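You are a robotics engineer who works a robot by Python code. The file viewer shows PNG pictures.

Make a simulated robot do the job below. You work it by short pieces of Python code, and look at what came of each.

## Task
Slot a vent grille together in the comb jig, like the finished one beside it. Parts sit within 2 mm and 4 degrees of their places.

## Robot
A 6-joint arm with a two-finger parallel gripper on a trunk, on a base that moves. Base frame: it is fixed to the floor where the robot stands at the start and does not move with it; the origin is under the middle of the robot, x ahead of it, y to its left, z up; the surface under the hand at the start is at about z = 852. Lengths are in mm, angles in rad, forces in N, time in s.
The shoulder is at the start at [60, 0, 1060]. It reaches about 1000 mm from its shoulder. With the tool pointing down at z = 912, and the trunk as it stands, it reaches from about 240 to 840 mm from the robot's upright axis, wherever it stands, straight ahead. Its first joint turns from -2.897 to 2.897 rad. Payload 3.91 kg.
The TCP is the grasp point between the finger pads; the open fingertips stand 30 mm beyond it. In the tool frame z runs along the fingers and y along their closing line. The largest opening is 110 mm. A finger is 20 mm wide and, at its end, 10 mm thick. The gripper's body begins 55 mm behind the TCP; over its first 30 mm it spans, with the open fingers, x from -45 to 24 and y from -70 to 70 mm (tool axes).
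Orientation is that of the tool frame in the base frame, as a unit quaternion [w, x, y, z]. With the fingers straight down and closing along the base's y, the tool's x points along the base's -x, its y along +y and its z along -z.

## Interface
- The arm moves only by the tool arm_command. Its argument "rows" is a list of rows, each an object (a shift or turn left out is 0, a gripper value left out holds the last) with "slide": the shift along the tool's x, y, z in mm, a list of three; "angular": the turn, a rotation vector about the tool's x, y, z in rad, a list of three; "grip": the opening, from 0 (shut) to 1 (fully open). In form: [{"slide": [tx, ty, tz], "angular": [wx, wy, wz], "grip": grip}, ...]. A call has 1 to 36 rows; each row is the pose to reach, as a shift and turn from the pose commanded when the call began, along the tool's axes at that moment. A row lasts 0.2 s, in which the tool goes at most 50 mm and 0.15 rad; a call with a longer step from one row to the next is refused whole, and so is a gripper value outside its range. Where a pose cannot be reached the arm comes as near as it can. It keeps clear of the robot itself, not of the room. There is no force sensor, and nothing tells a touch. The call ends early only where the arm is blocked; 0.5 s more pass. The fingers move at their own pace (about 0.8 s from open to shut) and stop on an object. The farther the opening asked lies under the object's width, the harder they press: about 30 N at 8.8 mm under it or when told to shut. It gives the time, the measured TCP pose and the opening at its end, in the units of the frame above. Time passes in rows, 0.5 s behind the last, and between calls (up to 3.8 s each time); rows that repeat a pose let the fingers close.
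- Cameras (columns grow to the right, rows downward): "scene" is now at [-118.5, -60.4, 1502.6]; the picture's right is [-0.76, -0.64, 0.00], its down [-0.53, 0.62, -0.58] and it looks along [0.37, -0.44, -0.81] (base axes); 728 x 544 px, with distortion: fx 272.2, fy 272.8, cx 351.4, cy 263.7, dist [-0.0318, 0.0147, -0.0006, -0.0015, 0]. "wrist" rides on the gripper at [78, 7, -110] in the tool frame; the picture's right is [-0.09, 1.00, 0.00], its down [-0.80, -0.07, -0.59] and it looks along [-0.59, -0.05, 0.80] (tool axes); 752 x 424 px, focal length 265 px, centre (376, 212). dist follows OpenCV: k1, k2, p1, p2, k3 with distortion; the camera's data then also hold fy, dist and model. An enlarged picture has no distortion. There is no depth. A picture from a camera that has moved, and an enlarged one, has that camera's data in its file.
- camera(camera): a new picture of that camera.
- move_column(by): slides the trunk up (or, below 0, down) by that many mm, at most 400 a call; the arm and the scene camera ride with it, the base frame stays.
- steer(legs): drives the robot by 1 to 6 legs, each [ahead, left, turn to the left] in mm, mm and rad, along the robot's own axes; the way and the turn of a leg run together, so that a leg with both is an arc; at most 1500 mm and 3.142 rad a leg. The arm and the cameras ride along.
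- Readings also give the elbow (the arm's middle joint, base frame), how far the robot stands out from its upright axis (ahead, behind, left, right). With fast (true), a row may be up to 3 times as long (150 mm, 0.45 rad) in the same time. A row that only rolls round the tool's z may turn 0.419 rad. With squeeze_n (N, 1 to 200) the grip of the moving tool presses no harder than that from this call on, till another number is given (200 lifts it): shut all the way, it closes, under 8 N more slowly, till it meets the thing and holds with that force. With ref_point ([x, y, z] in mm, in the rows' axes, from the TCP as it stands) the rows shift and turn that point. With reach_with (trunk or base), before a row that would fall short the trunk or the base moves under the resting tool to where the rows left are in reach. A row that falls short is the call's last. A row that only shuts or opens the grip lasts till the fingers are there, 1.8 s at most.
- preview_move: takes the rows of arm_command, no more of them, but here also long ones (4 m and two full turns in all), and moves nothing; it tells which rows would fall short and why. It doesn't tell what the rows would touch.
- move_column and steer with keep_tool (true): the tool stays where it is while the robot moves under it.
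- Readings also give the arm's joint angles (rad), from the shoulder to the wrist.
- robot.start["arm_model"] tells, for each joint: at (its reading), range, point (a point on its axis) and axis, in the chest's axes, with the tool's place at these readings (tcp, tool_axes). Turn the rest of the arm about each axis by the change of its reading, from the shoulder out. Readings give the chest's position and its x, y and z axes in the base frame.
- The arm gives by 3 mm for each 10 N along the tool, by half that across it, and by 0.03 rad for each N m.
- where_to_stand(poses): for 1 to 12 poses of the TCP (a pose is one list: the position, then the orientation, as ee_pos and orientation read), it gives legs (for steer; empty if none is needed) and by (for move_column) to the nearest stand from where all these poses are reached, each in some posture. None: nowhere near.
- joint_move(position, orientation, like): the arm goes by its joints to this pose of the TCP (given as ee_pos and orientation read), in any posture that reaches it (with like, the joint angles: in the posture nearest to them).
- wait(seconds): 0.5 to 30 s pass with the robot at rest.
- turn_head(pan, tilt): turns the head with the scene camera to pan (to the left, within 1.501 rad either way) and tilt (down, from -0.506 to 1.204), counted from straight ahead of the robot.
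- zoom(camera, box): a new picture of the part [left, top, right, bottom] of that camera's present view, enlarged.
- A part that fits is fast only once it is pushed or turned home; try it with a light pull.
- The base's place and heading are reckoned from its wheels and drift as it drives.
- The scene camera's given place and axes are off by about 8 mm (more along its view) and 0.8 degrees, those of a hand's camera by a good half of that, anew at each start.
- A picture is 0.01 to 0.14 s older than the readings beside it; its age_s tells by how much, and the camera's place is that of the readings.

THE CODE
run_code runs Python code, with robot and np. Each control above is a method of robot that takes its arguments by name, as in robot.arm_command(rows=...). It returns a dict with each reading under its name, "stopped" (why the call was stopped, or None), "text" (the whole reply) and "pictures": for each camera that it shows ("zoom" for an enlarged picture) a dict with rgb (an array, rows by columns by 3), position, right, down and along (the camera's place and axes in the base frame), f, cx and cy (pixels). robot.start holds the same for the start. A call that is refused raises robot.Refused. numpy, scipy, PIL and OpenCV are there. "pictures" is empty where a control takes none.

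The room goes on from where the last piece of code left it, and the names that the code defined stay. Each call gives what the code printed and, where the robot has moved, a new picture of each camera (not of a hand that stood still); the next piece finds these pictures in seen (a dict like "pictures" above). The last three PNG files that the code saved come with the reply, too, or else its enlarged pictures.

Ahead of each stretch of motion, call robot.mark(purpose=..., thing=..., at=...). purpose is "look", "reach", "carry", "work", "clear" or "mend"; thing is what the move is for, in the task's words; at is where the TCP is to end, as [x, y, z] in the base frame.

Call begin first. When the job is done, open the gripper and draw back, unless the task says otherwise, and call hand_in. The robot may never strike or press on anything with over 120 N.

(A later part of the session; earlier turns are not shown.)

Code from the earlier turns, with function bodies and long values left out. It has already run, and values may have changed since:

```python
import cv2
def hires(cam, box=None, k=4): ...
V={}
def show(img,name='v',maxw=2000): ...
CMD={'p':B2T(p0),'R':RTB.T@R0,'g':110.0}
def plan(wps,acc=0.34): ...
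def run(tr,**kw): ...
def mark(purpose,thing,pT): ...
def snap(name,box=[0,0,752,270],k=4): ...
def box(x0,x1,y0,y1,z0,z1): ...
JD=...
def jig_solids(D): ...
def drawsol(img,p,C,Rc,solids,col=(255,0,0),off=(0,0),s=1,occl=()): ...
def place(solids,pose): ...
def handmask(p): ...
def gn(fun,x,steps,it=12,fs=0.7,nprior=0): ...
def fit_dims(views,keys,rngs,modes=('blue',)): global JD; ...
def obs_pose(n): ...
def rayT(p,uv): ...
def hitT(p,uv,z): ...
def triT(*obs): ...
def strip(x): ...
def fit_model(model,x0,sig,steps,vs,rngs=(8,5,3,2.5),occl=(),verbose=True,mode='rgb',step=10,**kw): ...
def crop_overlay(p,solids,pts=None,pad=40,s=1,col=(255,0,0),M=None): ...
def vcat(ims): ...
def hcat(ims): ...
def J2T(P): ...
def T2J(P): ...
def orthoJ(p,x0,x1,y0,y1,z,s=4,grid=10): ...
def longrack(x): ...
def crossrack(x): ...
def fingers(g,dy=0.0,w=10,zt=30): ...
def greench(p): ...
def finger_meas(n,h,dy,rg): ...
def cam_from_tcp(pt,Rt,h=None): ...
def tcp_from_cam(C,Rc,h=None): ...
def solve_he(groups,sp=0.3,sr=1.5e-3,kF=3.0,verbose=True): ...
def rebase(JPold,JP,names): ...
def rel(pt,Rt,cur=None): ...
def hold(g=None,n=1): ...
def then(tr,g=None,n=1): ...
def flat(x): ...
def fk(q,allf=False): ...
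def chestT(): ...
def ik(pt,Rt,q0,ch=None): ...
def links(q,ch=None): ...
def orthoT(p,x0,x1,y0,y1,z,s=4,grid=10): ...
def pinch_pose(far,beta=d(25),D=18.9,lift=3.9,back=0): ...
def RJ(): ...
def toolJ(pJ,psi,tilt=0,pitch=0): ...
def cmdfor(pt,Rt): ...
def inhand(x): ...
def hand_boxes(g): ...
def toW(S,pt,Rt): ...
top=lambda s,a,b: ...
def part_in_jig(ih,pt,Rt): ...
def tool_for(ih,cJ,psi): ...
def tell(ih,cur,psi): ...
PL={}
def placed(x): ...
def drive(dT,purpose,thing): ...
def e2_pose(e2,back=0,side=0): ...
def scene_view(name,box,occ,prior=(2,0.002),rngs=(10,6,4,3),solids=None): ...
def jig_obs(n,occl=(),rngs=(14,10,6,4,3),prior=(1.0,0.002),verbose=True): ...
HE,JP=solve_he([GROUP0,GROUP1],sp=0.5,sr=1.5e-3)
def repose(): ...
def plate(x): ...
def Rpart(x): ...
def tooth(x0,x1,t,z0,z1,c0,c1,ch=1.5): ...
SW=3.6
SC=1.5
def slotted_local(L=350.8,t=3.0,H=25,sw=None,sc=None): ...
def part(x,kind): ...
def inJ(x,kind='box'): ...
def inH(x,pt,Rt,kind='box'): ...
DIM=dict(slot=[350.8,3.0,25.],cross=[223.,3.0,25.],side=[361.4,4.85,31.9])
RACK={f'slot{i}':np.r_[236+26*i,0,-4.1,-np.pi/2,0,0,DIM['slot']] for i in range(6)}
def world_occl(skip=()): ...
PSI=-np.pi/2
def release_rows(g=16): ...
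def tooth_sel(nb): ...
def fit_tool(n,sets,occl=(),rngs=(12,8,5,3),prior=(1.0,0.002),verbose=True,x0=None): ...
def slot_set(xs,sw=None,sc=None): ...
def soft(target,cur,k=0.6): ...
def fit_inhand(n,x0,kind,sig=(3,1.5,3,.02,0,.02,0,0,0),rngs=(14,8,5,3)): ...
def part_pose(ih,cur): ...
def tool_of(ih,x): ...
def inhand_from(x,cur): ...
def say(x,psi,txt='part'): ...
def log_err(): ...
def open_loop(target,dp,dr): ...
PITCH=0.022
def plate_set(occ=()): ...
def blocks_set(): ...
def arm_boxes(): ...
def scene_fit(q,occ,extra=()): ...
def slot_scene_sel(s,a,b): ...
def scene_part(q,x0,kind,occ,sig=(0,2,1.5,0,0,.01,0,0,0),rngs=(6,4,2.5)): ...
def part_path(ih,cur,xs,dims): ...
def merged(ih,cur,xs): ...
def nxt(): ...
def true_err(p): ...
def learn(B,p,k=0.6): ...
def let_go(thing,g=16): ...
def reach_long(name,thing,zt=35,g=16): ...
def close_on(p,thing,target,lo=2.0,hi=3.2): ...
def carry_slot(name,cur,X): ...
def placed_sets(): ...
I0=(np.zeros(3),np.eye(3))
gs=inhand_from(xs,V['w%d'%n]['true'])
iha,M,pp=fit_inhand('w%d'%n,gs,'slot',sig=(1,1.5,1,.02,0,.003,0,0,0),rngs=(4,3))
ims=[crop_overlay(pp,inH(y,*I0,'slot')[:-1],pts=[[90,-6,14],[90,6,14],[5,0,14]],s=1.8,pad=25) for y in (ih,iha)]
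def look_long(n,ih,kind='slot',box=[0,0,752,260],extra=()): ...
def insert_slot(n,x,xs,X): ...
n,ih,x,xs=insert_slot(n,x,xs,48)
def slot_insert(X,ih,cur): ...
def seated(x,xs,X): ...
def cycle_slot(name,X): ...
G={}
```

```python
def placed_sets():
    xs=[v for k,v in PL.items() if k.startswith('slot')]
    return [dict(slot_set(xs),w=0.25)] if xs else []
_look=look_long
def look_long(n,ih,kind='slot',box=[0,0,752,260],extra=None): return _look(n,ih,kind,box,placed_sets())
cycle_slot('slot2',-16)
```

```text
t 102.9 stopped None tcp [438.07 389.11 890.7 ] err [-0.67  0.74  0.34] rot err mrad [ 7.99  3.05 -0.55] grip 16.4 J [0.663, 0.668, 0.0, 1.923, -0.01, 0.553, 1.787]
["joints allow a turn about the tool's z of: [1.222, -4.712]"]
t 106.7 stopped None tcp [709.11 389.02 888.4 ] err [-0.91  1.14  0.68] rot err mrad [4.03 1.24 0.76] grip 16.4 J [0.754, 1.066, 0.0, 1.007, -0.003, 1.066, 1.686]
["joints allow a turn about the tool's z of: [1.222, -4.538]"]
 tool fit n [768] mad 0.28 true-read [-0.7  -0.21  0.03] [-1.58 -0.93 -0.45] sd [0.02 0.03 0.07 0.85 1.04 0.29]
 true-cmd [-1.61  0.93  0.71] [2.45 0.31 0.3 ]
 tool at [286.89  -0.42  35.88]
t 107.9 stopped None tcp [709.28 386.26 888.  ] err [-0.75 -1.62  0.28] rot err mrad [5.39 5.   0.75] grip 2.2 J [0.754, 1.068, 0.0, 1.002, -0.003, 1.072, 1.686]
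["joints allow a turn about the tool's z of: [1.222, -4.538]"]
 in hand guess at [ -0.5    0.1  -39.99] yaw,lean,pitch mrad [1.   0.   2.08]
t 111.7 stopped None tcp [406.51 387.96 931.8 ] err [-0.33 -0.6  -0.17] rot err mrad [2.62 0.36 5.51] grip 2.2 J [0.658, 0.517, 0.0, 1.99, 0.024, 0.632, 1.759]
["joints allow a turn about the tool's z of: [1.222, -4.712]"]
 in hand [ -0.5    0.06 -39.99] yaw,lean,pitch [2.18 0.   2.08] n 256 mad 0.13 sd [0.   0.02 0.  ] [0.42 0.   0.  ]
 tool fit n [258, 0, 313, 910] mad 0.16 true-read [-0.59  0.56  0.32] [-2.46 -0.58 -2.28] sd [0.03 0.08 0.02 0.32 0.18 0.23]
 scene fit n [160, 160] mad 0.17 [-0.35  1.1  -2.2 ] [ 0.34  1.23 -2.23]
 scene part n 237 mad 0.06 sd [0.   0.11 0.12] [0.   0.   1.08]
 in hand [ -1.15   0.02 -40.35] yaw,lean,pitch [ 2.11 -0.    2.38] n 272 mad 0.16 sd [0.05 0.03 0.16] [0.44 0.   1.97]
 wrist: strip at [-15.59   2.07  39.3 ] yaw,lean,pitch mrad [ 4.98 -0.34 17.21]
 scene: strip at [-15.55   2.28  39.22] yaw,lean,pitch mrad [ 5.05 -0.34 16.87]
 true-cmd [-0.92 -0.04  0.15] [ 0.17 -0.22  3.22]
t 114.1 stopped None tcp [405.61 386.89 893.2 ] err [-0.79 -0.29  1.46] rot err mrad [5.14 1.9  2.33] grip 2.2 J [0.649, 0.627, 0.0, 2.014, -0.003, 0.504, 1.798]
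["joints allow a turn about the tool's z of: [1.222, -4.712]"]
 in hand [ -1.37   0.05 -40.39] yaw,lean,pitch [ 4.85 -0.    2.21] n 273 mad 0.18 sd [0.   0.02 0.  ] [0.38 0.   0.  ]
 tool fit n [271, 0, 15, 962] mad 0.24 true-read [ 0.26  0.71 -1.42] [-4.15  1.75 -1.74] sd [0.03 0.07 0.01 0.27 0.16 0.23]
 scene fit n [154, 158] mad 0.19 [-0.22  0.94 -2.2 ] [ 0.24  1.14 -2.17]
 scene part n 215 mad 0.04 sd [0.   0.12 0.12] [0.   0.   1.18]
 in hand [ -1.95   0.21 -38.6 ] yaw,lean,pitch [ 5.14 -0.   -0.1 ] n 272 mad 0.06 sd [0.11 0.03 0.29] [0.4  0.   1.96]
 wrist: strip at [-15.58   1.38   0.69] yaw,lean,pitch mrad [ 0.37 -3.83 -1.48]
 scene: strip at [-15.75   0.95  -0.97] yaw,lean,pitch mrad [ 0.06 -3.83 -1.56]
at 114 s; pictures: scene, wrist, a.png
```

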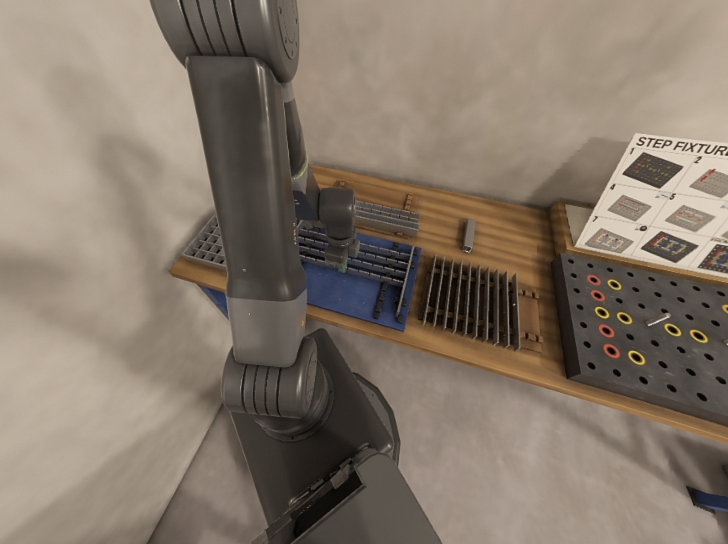

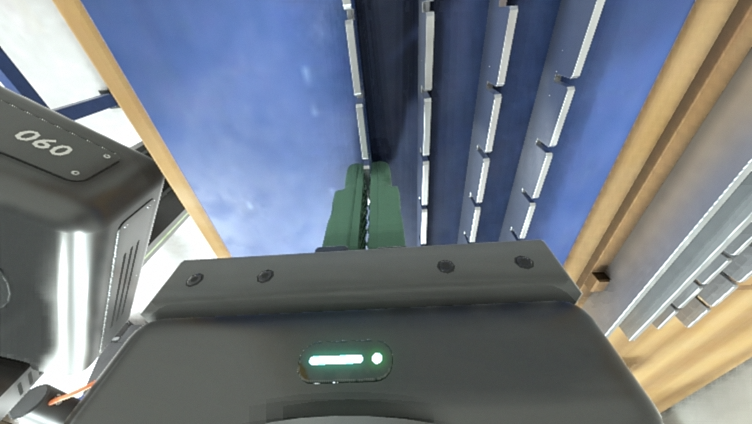

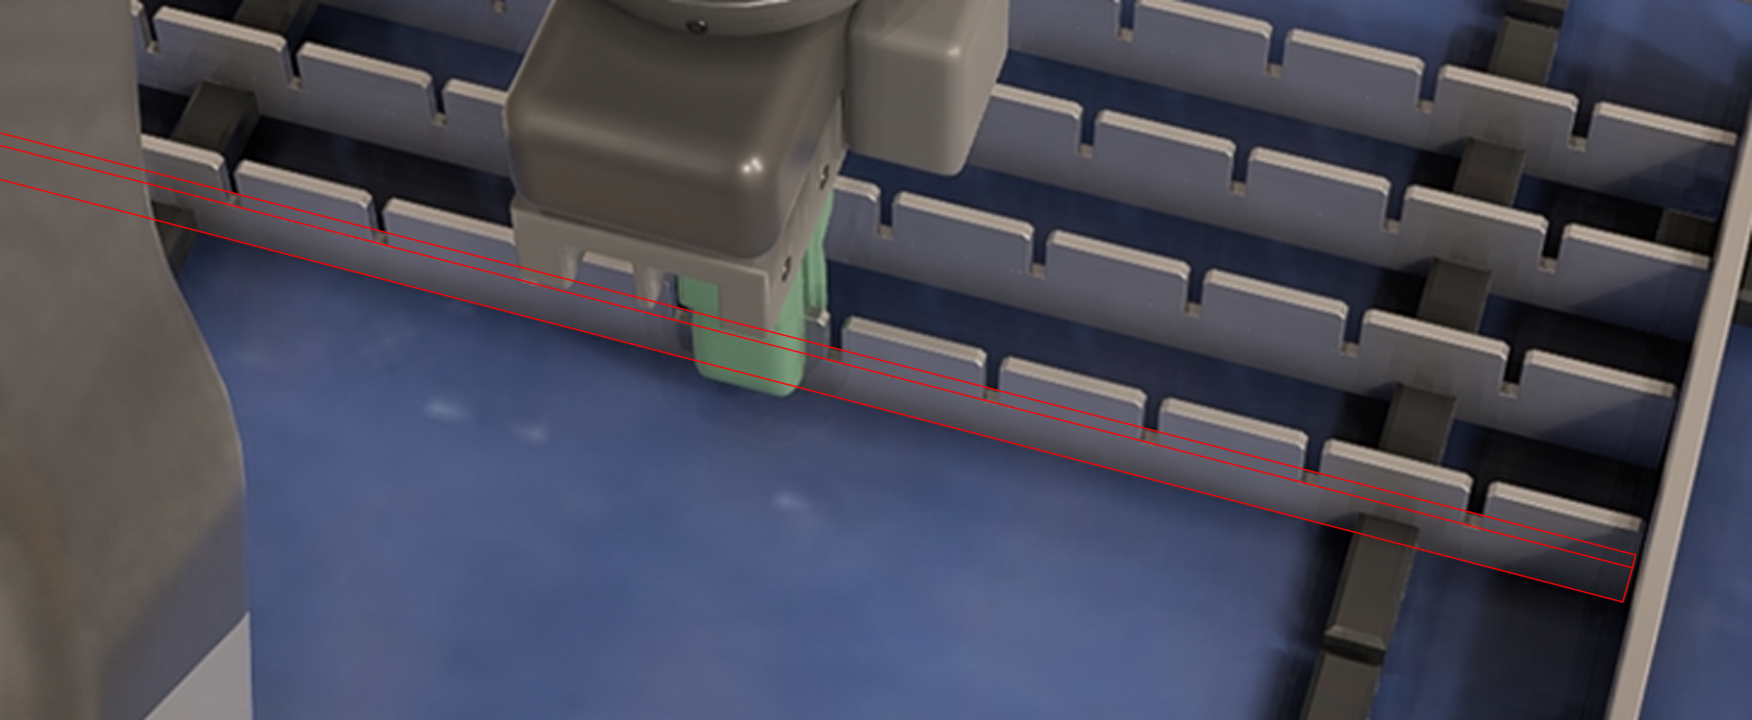

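```python
def nudge(dJ,thing):
    tr=plan([dict(p=CMD['p']+RJ()@np.array(dJ,float),v=2)]); mark('carry',thing,tr[-1][0]); return run(tr)
nudge([0,-1.1,0.2],'slotted long strip')
n=nxt(); ih=G['ih'].copy(); ih[:3]=[-1.4,0.1,-39.6]; ih,x,xs=look_long(n,ih)
```

```text
t 114.4 stopped None tcp [405.77 385.84 893.5 ] err [-0.63 -0.24  1.56] rot err mrad [5.82 3.78 2.32] grip 2.2 J [0.654, 0.627, 0.0, 2.014, 0.002, 0.504, 1.787]
["joints allow a turn about the tool's z of: [1.222, -4.712]"]
 in hand [ -1.4    0.12 -39.6 ] yaw,lean,pitch [ 4.59 -0.   -0.1 ] n 259 mad 0.15 sd [0.   0.02 0.  ] [0.39 0.   0.  ]
 tool fit n [270, 0, 16, 972] mad 0.24 true-read [ 0.1   0.31 -1.49] [-2.87 -0.21 -1.3 ] sd [0.03 0.07 0.01 0.28 0.16 0.23]
 scene fit n [154, 158] mad 0.18 [-0.22  0.96 -2.21] [ 0.19  1.14 -2.19]
numpy/_core/fromnumeric.py:3860: RuntimeWarning: Mean of empty slice.
  return _methods._mean(a, axis=axis, dtype=dtype,
numpy/_core/_methods.py:144: RuntimeWarning: invalid value encountered in scalar divide
  ret = ret.dtype.type(ret / rcount)
 scene part n 0 mad nan sd [0.  2.  1.5] [ 0.  0. 10.]
 in hand [ -1.11   0.15 -39.26] yaw,lean,pitch [ 4.5  -0.    0.56] n 276 mad 0.09 sd [0.05 0.03 0.15] [0.43 0.   1.93]
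 wrist: strip at [-15.66  -0.84   0.26] yaw,lean,pitch mrad [ 0.16 -3.74  1.16]
 scene: strip at [-15.68  -0.55  -0.08] yaw,lean,pitch mrad [ 0.25 -3.74  0.49]
at 114 s; pictures: scene, wrist, a.png
```

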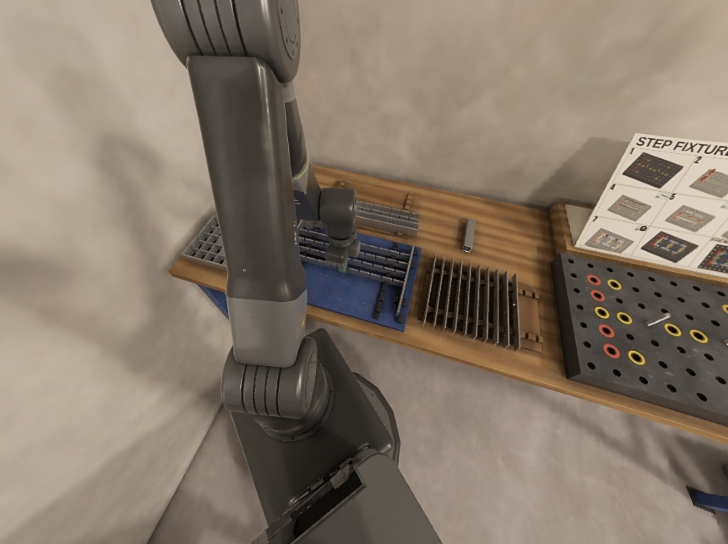

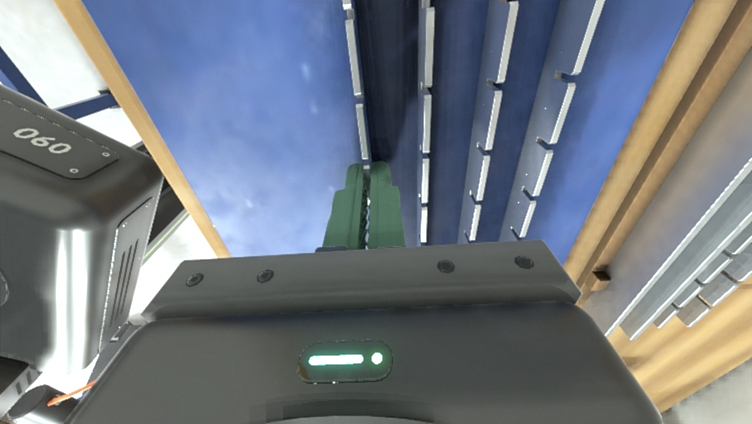

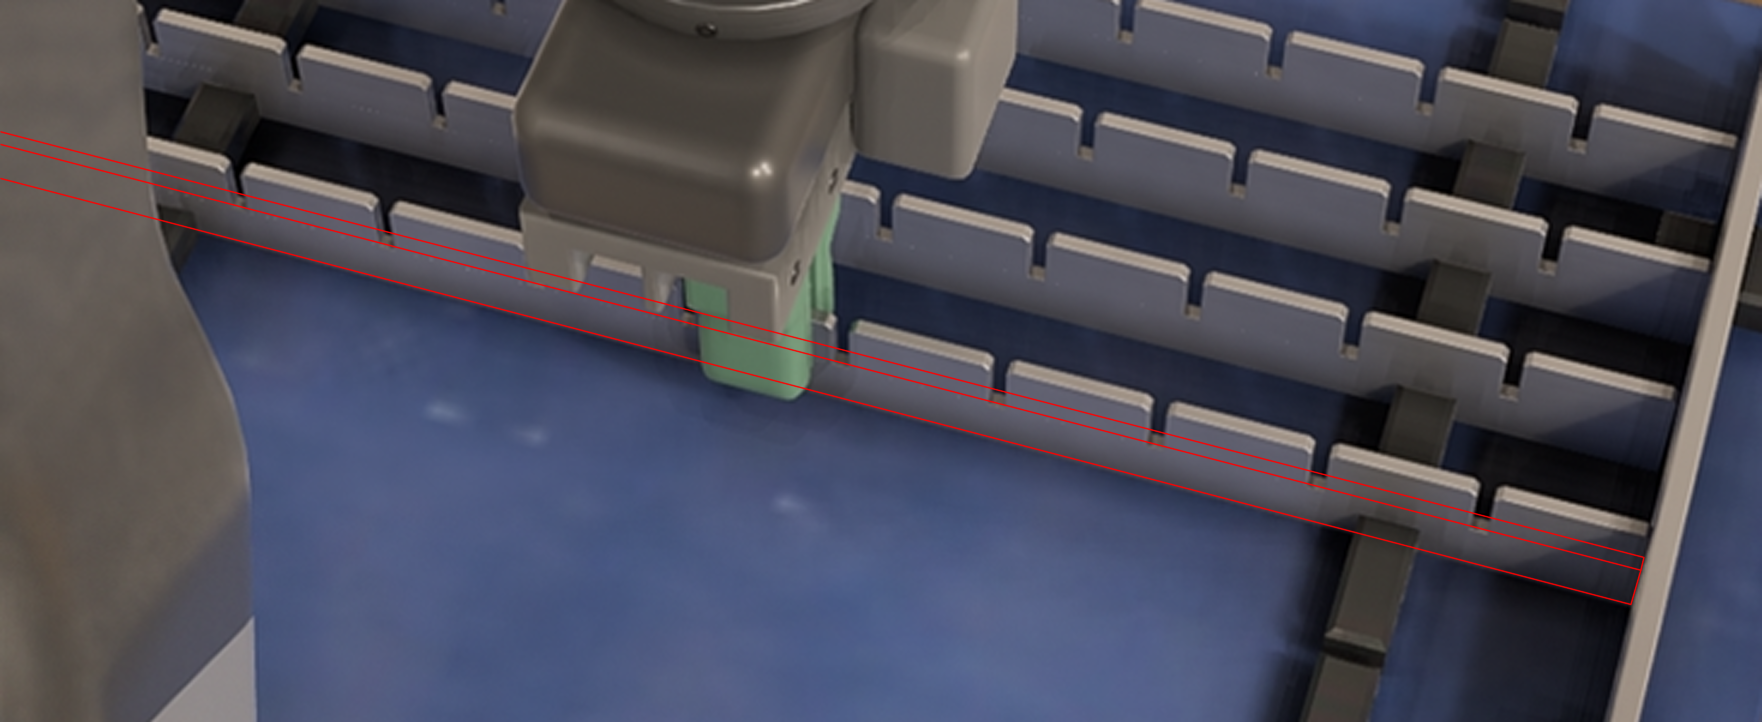

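```python
PL['slot2'][1]=-0.6
def slot_insert(X,ih,cur):
    return part_path(ih,cur,[([X,2.0,32,PSI,0,PITCH],5,1.2),([X,-0.7,30.5,PSI,0,PITCH],2.2,1.2),([X,-0.6,25,PSI,0,0.006],4,2),([X,0.0,14,PSI,0,0],7,3),([X,0.0,-0.8,PSI,0,0],4.5,0)],DIM['slot'])
cycle_slot('slot1',-48)
```

```text
t 115.2 stopped None tcp [405.89 385.35 893.  ] err [-0.52 -0.73  1.06] rot err mrad [6.51 5.66 2.32] grip 16.5 J [0.656, 0.628, 0.0, 2.012, 0.002, 0.504, 1.785]
["joints allow a turn about the tool's z of: [1.222, -4.712]"]
t 118.5 stopped None tcp [684.96 387.65 889.9 ] err [ 0.27 -0.39  2.72] rot err mrad [7.6  0.95 3.82] grip 16.5 J [0.75, 1.023, 0.0, 1.105, 0.002, 1.014, 1.684]
["joints allow a turn about the tool's z of: [1.222, -4.712]"]
 tool fit n [499] mad 0.18 true-read [-0.85  1.04 -2.23] [-0.94 -0.42 -0.44] sd [0.02 0.03 0.09 1.19 1.42 0.31]
 true-cmd [-0.58  0.65  0.49] [6.66 0.53 3.39]
 tool at [262.58  -0.45  35.13]
t 120.0 stopped None tcp [684.93 387.94 889.8 ] err [ 0.24 -0.1   2.62] rot err mrad [7.77 7.27 0.05] grip 2.5 J [0.75, 1.025, 0.0, 1.101, 0.003, 1.019, 1.686]
["joints allow a turn about the tool's z of: [1.222, -4.712]"]
 in hand guess at [ -0.33   0.1  -39.23] yaw,lean,pitch mrad [ 1.    0.   -3.01]
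t 123.9 stopped None tcp [373.87 388.78 931.4 ] err [-0.67  0.12  0.3 ] rot err mrad [6.85 2.75 0.84] grip 2.5 J [0.646, 0.473, 0.0, 2.075, 0.049, 0.59, 1.756]
["joints allow a turn about the tool's z of: [1.222, -4.712]"]
 in hand [ -0.33   0.06 -39.23] yaw,lean,pitch [ 2.16  0.   -3.01] n 266 mad 0.18 sd [0.   0.03 0.  ] [0.44 0.   0.  ]
 tool fit n [256, 0, 84, 1238] mad 0.19 true-read [ 0.14 -1.08  0.28] [-1.09  0.48 -1.95] sd [0.03 0.08 0.02 0.33 0.19 0.23]
 scene fit n [149, 161] mad 0.18 [-0.23  1.04 -2.29] [ 0.32  1.23 -2.23]
 scene part n 241 mad 0.08 sd [0.   0.11 0.12] [0.   0.   1.14]
 in hand [ -0.87  -0.04 -40.26] yaw,lean,pitch [ 2.01  0.   -3.95] n 263 mad 0.16 sd [0.05 0.03 0.18] [0.47 0.   1.98]
 wrist: strip at [-47.7    1.6   38.98] yaw,lean,pitch mrad [-1.15 -3.62 23.71]
 scene: strip at [-47.59   1.77  39.44] yaw,lean,pitch mrad [-1.   -3.62 23.61]
 true-cmd [-0.53 -0.96  0.58] [ 5.76  3.23 -1.11]
t 126.4 stopped None tcp [372.47 388.52 893.  ] err [-1.58  0.77  1.86] rot err mrad [ 8.28  3.89 -0.25] grip 2.5 J [0.63, 0.593, 0.0, 2.107, 0.007, 0.44, 1.806]
["joints allow a turn about the tool's z of: [1.222, -4.712]"]
 in hand [ -1.05   0.02 -40.03] yaw,lean,pitch [ 2.98  0.   -4.  ] n 273 mad 0.29 sd [0.   0.02 0.  ] [0.41 0.   0.  ]
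 tool fit n [271, 0, 0, 1295] mad 0.24 true-read [ 1.24 -0.81 -1.35] [-1.88 -0.89 -1.61] sd [0.02 0.07 0.02 0.27 0.14 0.23]
 scene fit n [141, 160] mad 0.18 [-0.29  0.95 -2.2 ] [ 0.21  1.15 -2.15]
 scene part n 212 mad 0.07 sd [0.   0.11 0.14] [0.   0.   1.34]
 in hand [ -0.87   0.13 -38.62] yaw,lean,pitch [ 2.75  0.   -2.58] n 275 mad 0.12 sd [0.05 0.03 0.14] [0.43 0.   1.93]
 wrist: strip at [-47.67   0.75   0.55] yaw,lean,pitch mrad [-0.02  0.22  2.05]
 scene: strip at [-47.78   0.98  -0.36] yaw,lean,pitch mrad [0.21 0.22 1.28]
at 126 s; pictures: scene, wrist, a.png
```

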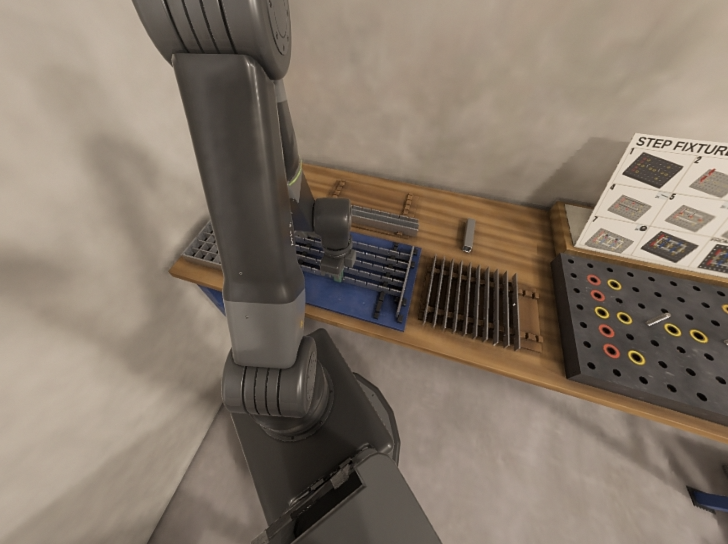

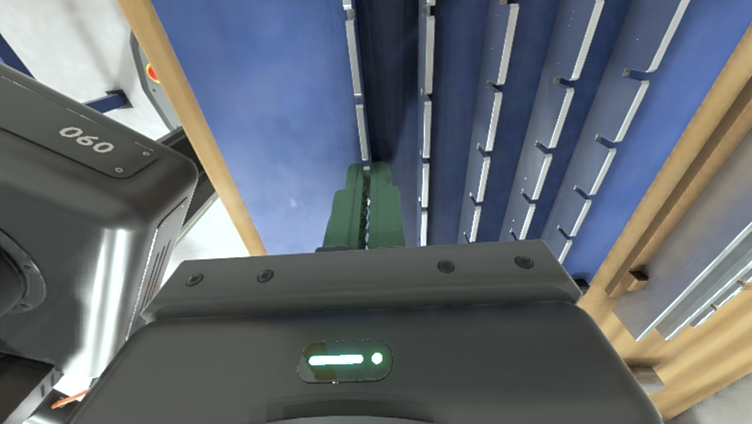

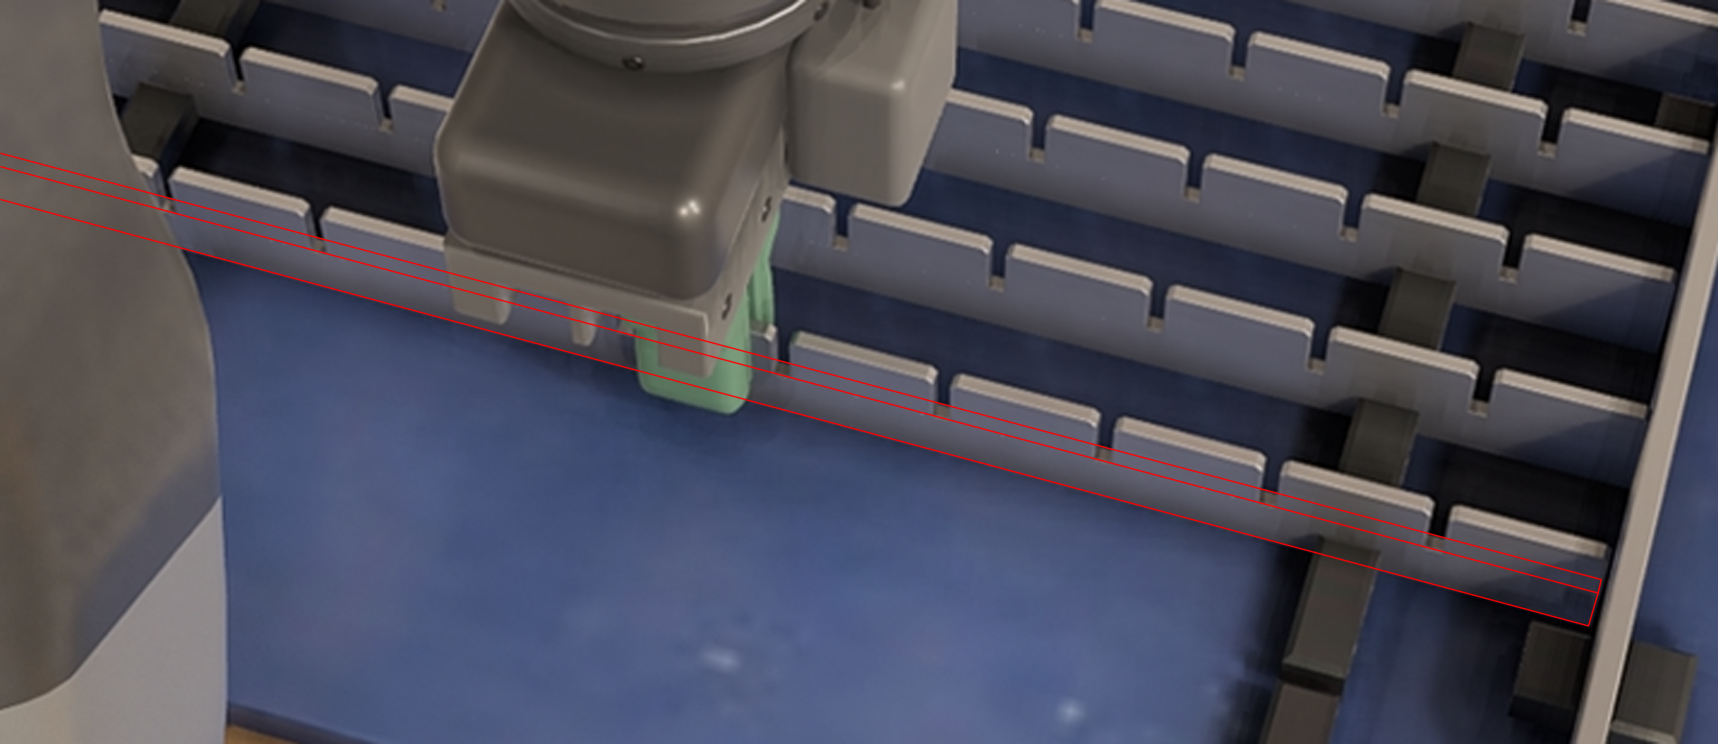

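```python
PL.pop('slot1')
nudge([0,-0.65,0.2],'slotted long strip')
n=nxt(); ih,x,xs=look_long(n,G['ih'])
assert abs(xs[1])<0.8
PL['slot1']=np.r_[-48,xs[1],0,PSI,0,0,DIM['slot']]
def slot_insert(X,ih,cur):
    return part_path(ih,cur,[([X,2.0,32,PSI,0,PITCH],5,1.2),([X,-0.8,30.5,PSI,0,PITCH],2.2,1.2),([X,-0.7,25,PSI,0,0.006],4,2),([X,-0.5,14,PSI,0,0],7,3),([X,-0.5,-0.6,PSI,0,0],4.5,0)],DIM['slot'])
cycle_slot('slot0',-80)
```

```text
t 126.8 stopped None tcp [374.54 387.56 891.4 ] err [0.49 0.46 0.06] rot err mrad [ 8.28  3.89 -2.13] grip 2.5 J [0.63, 0.593, 0.0, 2.108, 0.009, 0.438, 1.805]
["joints allow a turn about the tool's z of: [1.222, -4.712]"]
 in hand [ -0.87   0.14 -38.62] yaw,lean,pitch [ 2.14  0.   -2.58] n 279 mad 0.10 sd [0.   0.02 0.  ] [0.4 0.  0. ]
 tool fit n [271, 0, 0, 1301] mad 0.24 true-read [-1.31 -0.23  0.08] [-1.59 -1.69 -0.25] sd [0.02 0.07 0.02 0.27 0.14 0.23]
 scene fit n [140, 159] mad 0.18 [-0.24  0.94 -2.3 ] [ 0.26  1.14 -2.14]
 scene part n 214 mad 0.07 sd [0.   0.11 0.14] [0.   0.   1.33]
 in hand [ -0.85   0.14 -38.58] yaw,lean,pitch [ 2.22  0.   -3.47] n 276 mad 0.09 sd [0.05 0.03 0.14] [0.43 0.   1.92]
 wrist: strip at [-48.12   0.37   0.42] yaw,lean,pitch mrad [-1.07  1.01  1.45]
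 scene: strip at [-48.12   0.61  -0.75] yaw,lean,pitch mrad [-1.15  1.01  0.6 ]
t 127.6 stopped None tcp [373.07 387.36 892.2 ] err [-0.98  0.26  0.86] rot err mrad [10.16  3.2  -2.12] grip 16.5 J [0.632, 0.592, 0.0, 2.108, 0.009, 0.442, 1.801]
["joints allow a turn about the tool's z of: [1.222, -4.712]"]
t 131.3 stopped None tcp [658.27 388.56 887.7 ] err [-0.08  0.35  0.6 ] rot err mrad [12.12  3.62 -2.4 ] grip 16.5 J [0.745, 0.979, 0.0, 1.206, 0.005, 0.955, 1.695]
["joints allow a turn about the tool's z of: [1.222, -4.712]"]
 tool fit n [254] mad 0.17 true-read [ 0.06  0.17 -0.8 ] [-0.19 -0.06  0.24] sd [0.03 0.04 0.16 1.46 1.5  0.34]
 true-cmd [-0.01  0.52 -0.2 ] [11.93  3.56 -2.15]
 tool at [236.8   -0.31  34.36]
t 132.5 stopped None tcp [657.77 387.66 887.5 ] err [-0.57 -0.55  0.4 ] rot err mrad [ 2.03  5.16 -0.53] grip 2.4 J [0.742, 0.977, 0.0, 1.206, -0.005, 0.958, 1.705]
["joints allow a turn about the tool's z of: [1.222, -4.712]"]
 in hand guess at [ -0.04   0.1  -38.46] yaw,lean,pitch mrad [ 1.    0.   -7.03]
t 136.5 stopped None tcp [340.65 389.69 931.1 ] err [-1.54  0.35  1.06] rot err mrad [ 7.7   2.93 -1.92] grip 2.4 J [0.614, 0.429, 0.0, 2.166, 0.054, 0.541, 1.78]
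["joints allow a turn about the tool's z of: [1.222, -4.712]"]
 in hand [ -0.04   0.17 -38.46] yaw,lean,pitch [ 3.27  0.   -7.03] n 260 mad 0.22 sd [0.   0.03 0.  ] [0.45 0.   0.  ]
 tool fit n [271, 6, 1538] mad 0.22 true-read [ 1.03 -0.37 -0.3 ] [-2.66  2.29  0.43] sd [0.03 0.08 0.03 0.31 0.19 0.23]
 scene fit n [130, 164] mad 0.17 [-0.26  0.94 -2.21] [ 0.21  1.24 -2.15]
 scene part n 240 mad 0.09 sd [0.   0.11 0.13] [0.   0.   1.23]
 in hand [ -0.74  -0.04 -40.54] yaw,lean,pitch [ 1.9  -0.    4.59] n 265 mad 0.16 sd [0.05 0.03 0.18] [0.46 0.   1.98]
 wrist: strip at [-80.04   3.31  37.82] yaw,lean,pitch mrad [-0.82 -4.08 34.44]
 scene: strip at [-79.82   3.61  37.61] yaw,lean,pitch mrad [ 0.59 -4.04 34.51]
 true-cmd [-0.5  -0.02  0.76] [ 5.04  5.22 -1.51]
t 138.7 stopped None tcp [343.04 386.63 891.3 ] err [ 1.07  0.08 -0.49] rot err mrad [11.06  3.49 -2.07] grip 2.4 J [0.602, 0.564, 0.0, 2.203, -0.005, 0.37, 1.845]
["joints allow a turn about the tool's z of: [1.047, -4.887]"]
 in hand [ -1.04  -0.02 -40.66] yaw,lean,pitch [ 2.55 -0.    4.62] n 259 mad 0.24 sd [0.   0.02 0.  ] [0.4 0.  0. ]
 tool fit n [216, 0, 1648] mad 0.26 true-read [-1.7  -0.33  0.38] [-1.18 -2.36  0.35] sd [0.02 0.06 0.02 0.33 0.18 0.25]
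 scene fit n [130, 164] mad 0.16 [-0.31  0.86 -2.3 ] [ 0.12  1.17 -2.05]
 scene part n 216 mad 0.08 sd [0.   0.11 0.15] [0.   0.   1.38]
 in hand [ -1.45   0.2  -38.17] yaw,lean,pitch [ 2.97 -0.   -0.75] n 260 mad 0.06 sd [0.12 0.03 0.3 ] [0.43 0.   1.96]
 wrist: strip at [-79.85  -0.12   1.04] yaw,lean,pitch mrad [ 0.28  4.06 -0.55]
 scene: strip at [-80.05  -0.37  -0.96] yaw,lean,pitch mrad [-0.12  4.06 -0.56]
at 139 s; pictures: scene, wrist, a.png
```

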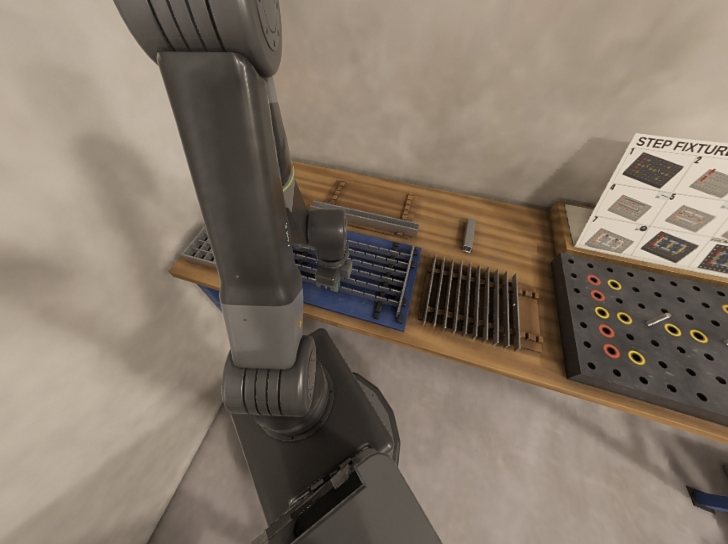

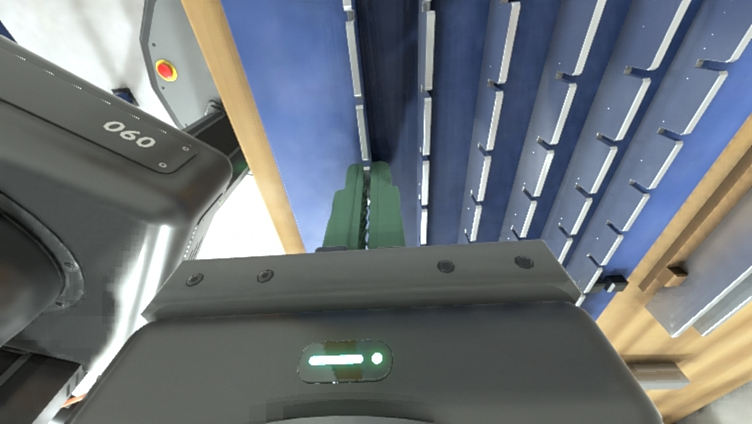

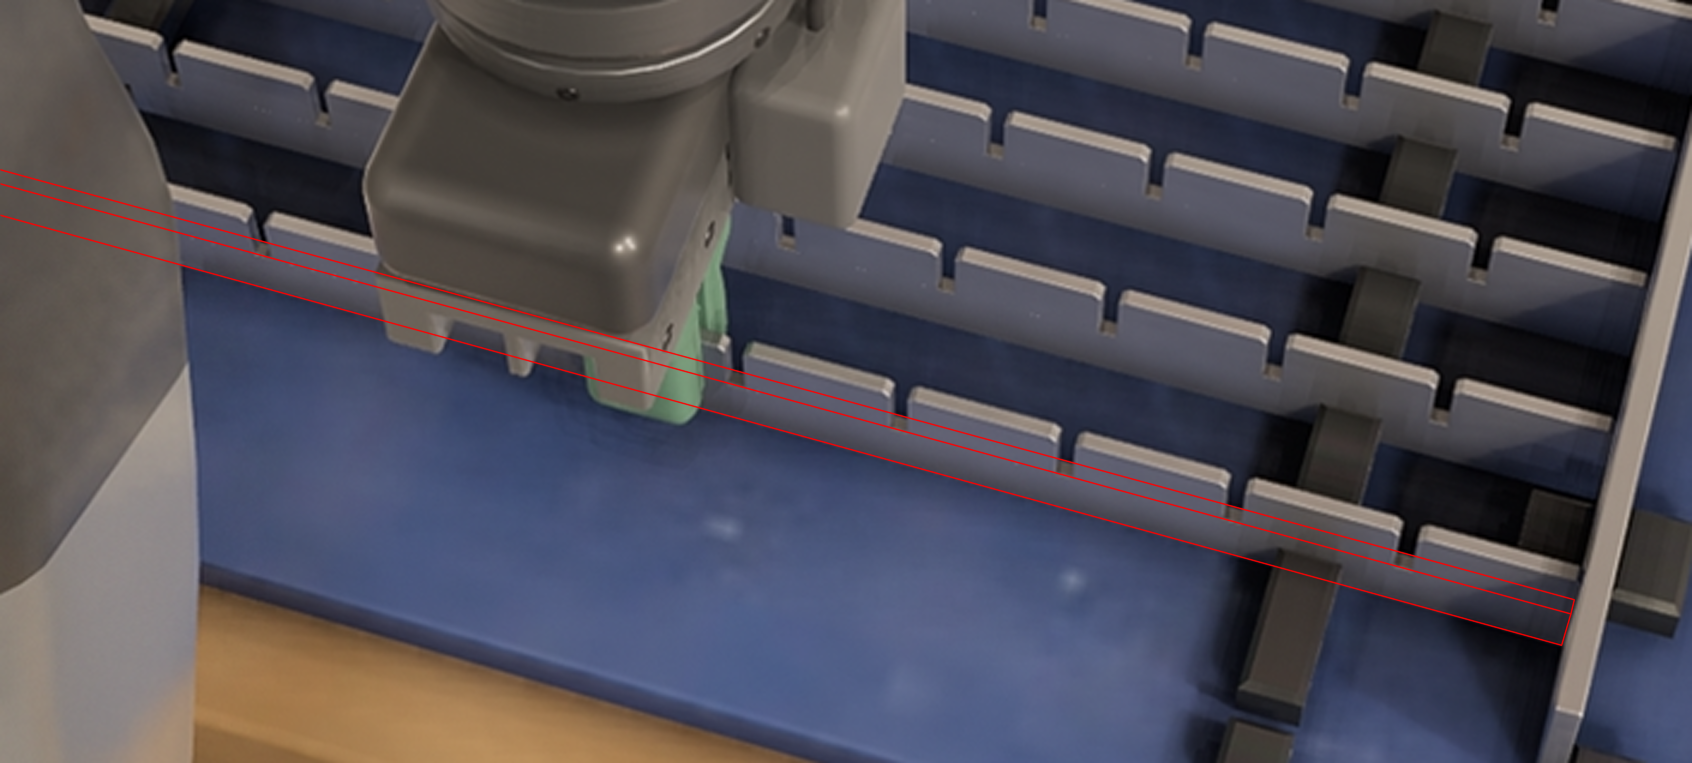

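```python
def cross_local(L=223.,t=3.,H=25):
    ed=[-L/2]+[v for i in range(6) for v in ((i-2.5)*32-SW/2,(i-2.5)*32+SW/2)]+[L/2]
    T=[tooth(ed[2*i],ed[2*i+1],t,H/2,H,SC,SC,SC)*[1,1,-1]+[0,0,H] for i in range(7)]
    return T+[box(-L/2,L/2,-t/2,t/2,H/2,H)]
def part(x,kind):
    if kind=='slot': S=slotted_local(x[6],x[7],x[8])
    elif kind=='cross': S=cross_local(x[6],x[7],x[8])
    else: S=[box(-x[6]/2,x[6]/2,-x[7]/2,x[7]/2,0,x[8])]
    R=Rpart(x); return [v@R.T+x[:3] for v in S]
def top_set(xs,w=1.0): return dict(S=[placed(x) for x in xs],mode='lum',w=w,kw=dict(sil=False,sel=lambda s,a,b:(a,b) in ((4,5),(6,7),(5,6),(4,7)),step=8,thr=6))
def cross_walls(xs,w=1.0): return dict(S=sum([inJ(x,'cross') for x in xs],[]),mode='lum',w=w,kw=dict(sil=False,sel=lambda s,a,b:s%8!=7 and (a,b) in ((0,4),(1,5),(2,6),(3,7)),step=4,thr=4))
B_CR=[np.array([-0.3,0.0,0.6]),np.array([6.5,2.5,-1.0])]; B_CH=[np.array([-0.3,0.3,0.6]),np.array([6.0,2.5,-1.0])]
ZG=38.8
def reach_cross(name,g=15):
    Y=RACK[name][1]; w=open_loop(toolJ([0,Y,ZG],0),*B_CR); up=J2T([0,0,79])[2]
    tr=plan([dict(p=np.r_[CMD['p'][:2],up],g=g,v=22,b=14),dict(p=np.r_[w['p'][:2],up],R=w['R'],v=42,b=12),dict(p=w['p']+[0,0,12],v=15,b=0),dict(p=w['p'],v=9)])
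    mark('reach','cross strip',w['p']); r=run(tr); assert not r['stopped']
    n=nxt(); p=snap('w%d'%n,[94,0,658,208],4)
    xs=[RACK[k] for k in RACK if k.startswith('cross')]; pl=[placed(v) for v in PL.values()]
    sets=[top_set(xs),dict(blocks_set(),occ=pl+[placed(x) for x in xs]),plate_set(pl+place(jig_solids(JD),JP)+[placed(x) for x in xs]),cross_walls(xs,0.5)]
    fit_tool('w%d'%n,sets,prior=(0.8,0.0015))
    learn(B_CR,p); c=T2J(p['true'][0]); print(' tool at',c-[0,Y,0])
    assert p['mad']<1.0 and abs(c[0])<3 and abs(c[1]-Y)<2.5
    return p
let_go('slotted long strip',15)
p=reach_cross('cross0')
show(drawsol(p['rgb'].copy(),p,*p['pose'],sum([inJ(RACK['cross%d'%i],'cross') for i in (0,3,4)],[])+place(jig_solids(JD),JP)+[placed(PL['endR'])]),'a',1990)
q=hires('scene',[290,190,430,335],6); V['s_bars']=q
scene_fit(q,toW(hand_boxes(15),*p['true'])+arm_boxes()+world_occl())
for k in [k for k in PL if k.startswith('slot')]:
    xs,Mq=scene_part(q,PL[k],'slot',toW(hand_boxes(15),*p['true'])+arm_boxes()+world_occl([k])+place(jig_solids(JD),JP),sig=(0.3,1,0.2,0.002,0,0.001,0,0,0)); say(xs,PSI,k); PL[k][1]=xs[1]
show(cv2.resize(q['rgb'],None,fx=2,fy=2,interpolation=cv2.INTER_CUBIC),'b')
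```

```text
t 139.5 stopped None tcp [340.53 386.91 891.  ] err [-1.43  0.36 -0.79] rot err mrad [ 2.68 -1.99 -2.06] grip 15.3 J [0.597, 0.564, 0.0, 2.208, -0.023, 0.365, 1.866]
["joints allow a turn about the tool's z of: [1.047, -4.887]"]
t 143.6 stopped None tcp [421.6 141.  890. ] err [-1.14  0.27 -1.21] rot err mrad [ 9.43  0.86 -4.64] grip 15.3 J [1.297, 0.73, 0.0, 1.768, 0.0, 0.642, -0.424]
["joints allow a turn about the tool's z of: [3.316, -2.443]"]
 tool fit n [1200, 226, 94, 455] mad 0.37 true-read [1.15 0.53 0.8 ] [-1.92 -0.11  0.28] sd [0.02 0.01 0.02 0.1  0.29 0.13]
 true-cmd [ 0.01  0.8  -0.41] [ 7.51  0.75 -4.36]
 tool at [ 0.31  0.8  37.79]
 scene fit n [114, 93] mad 0.27 [ 0.28  1.02 -2.32] [ 0.32  0.38 -2.17]
 scene part n 54 mad 0.09 sd [0.23 0.25 0.19] [1.53 0.   0.97]
 slot5 at [79.9   0.15 -0.03] yaw,lean,pitch mrad [-0.5   0.    0.05]
 scene part n 66 mad 0.07 sd [0.22 0.24 0.19] [1.48 0.   0.97]
 slot4 at [47.88  0.02 -0.04] yaw,lean,pitch mrad [-0.49  0.    0.06]
 scene part n 77 mad 0.09 sd [0.22 0.21 0.19] [1.45 0.   0.97]
 slot3 at [15.84  0.58 -0.04] yaw,lean,pitch mrad [-0.42  0.    0.04]
 scene part n 85 mad 0.11 sd [0.21 0.16 0.19] [1.42 0.   0.97]
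 slot2 at [-16.19  -0.07  -0.05] yaw,lean,pitch mrad [-0.34  0.    0.01]
 scene part n 95 mad 0.11 sd [0.2  0.16 0.19] [1.36 0.   0.97]
 slot1 at [-48.49  -0.01  -0.12] yaw,lean,pitch mrad [-1.79  0.    0.22]
 scene part n 101 mad 0.10 sd [0.19 0.16 0.19] [1.3  0.   0.98]
 slot0 at [-80.54  -0.49  -0.13] yaw,lean,pitch mrad [-1.41  0.    0.17]
at 144 s; pictures: scene, wrist, a.png, b.png
```

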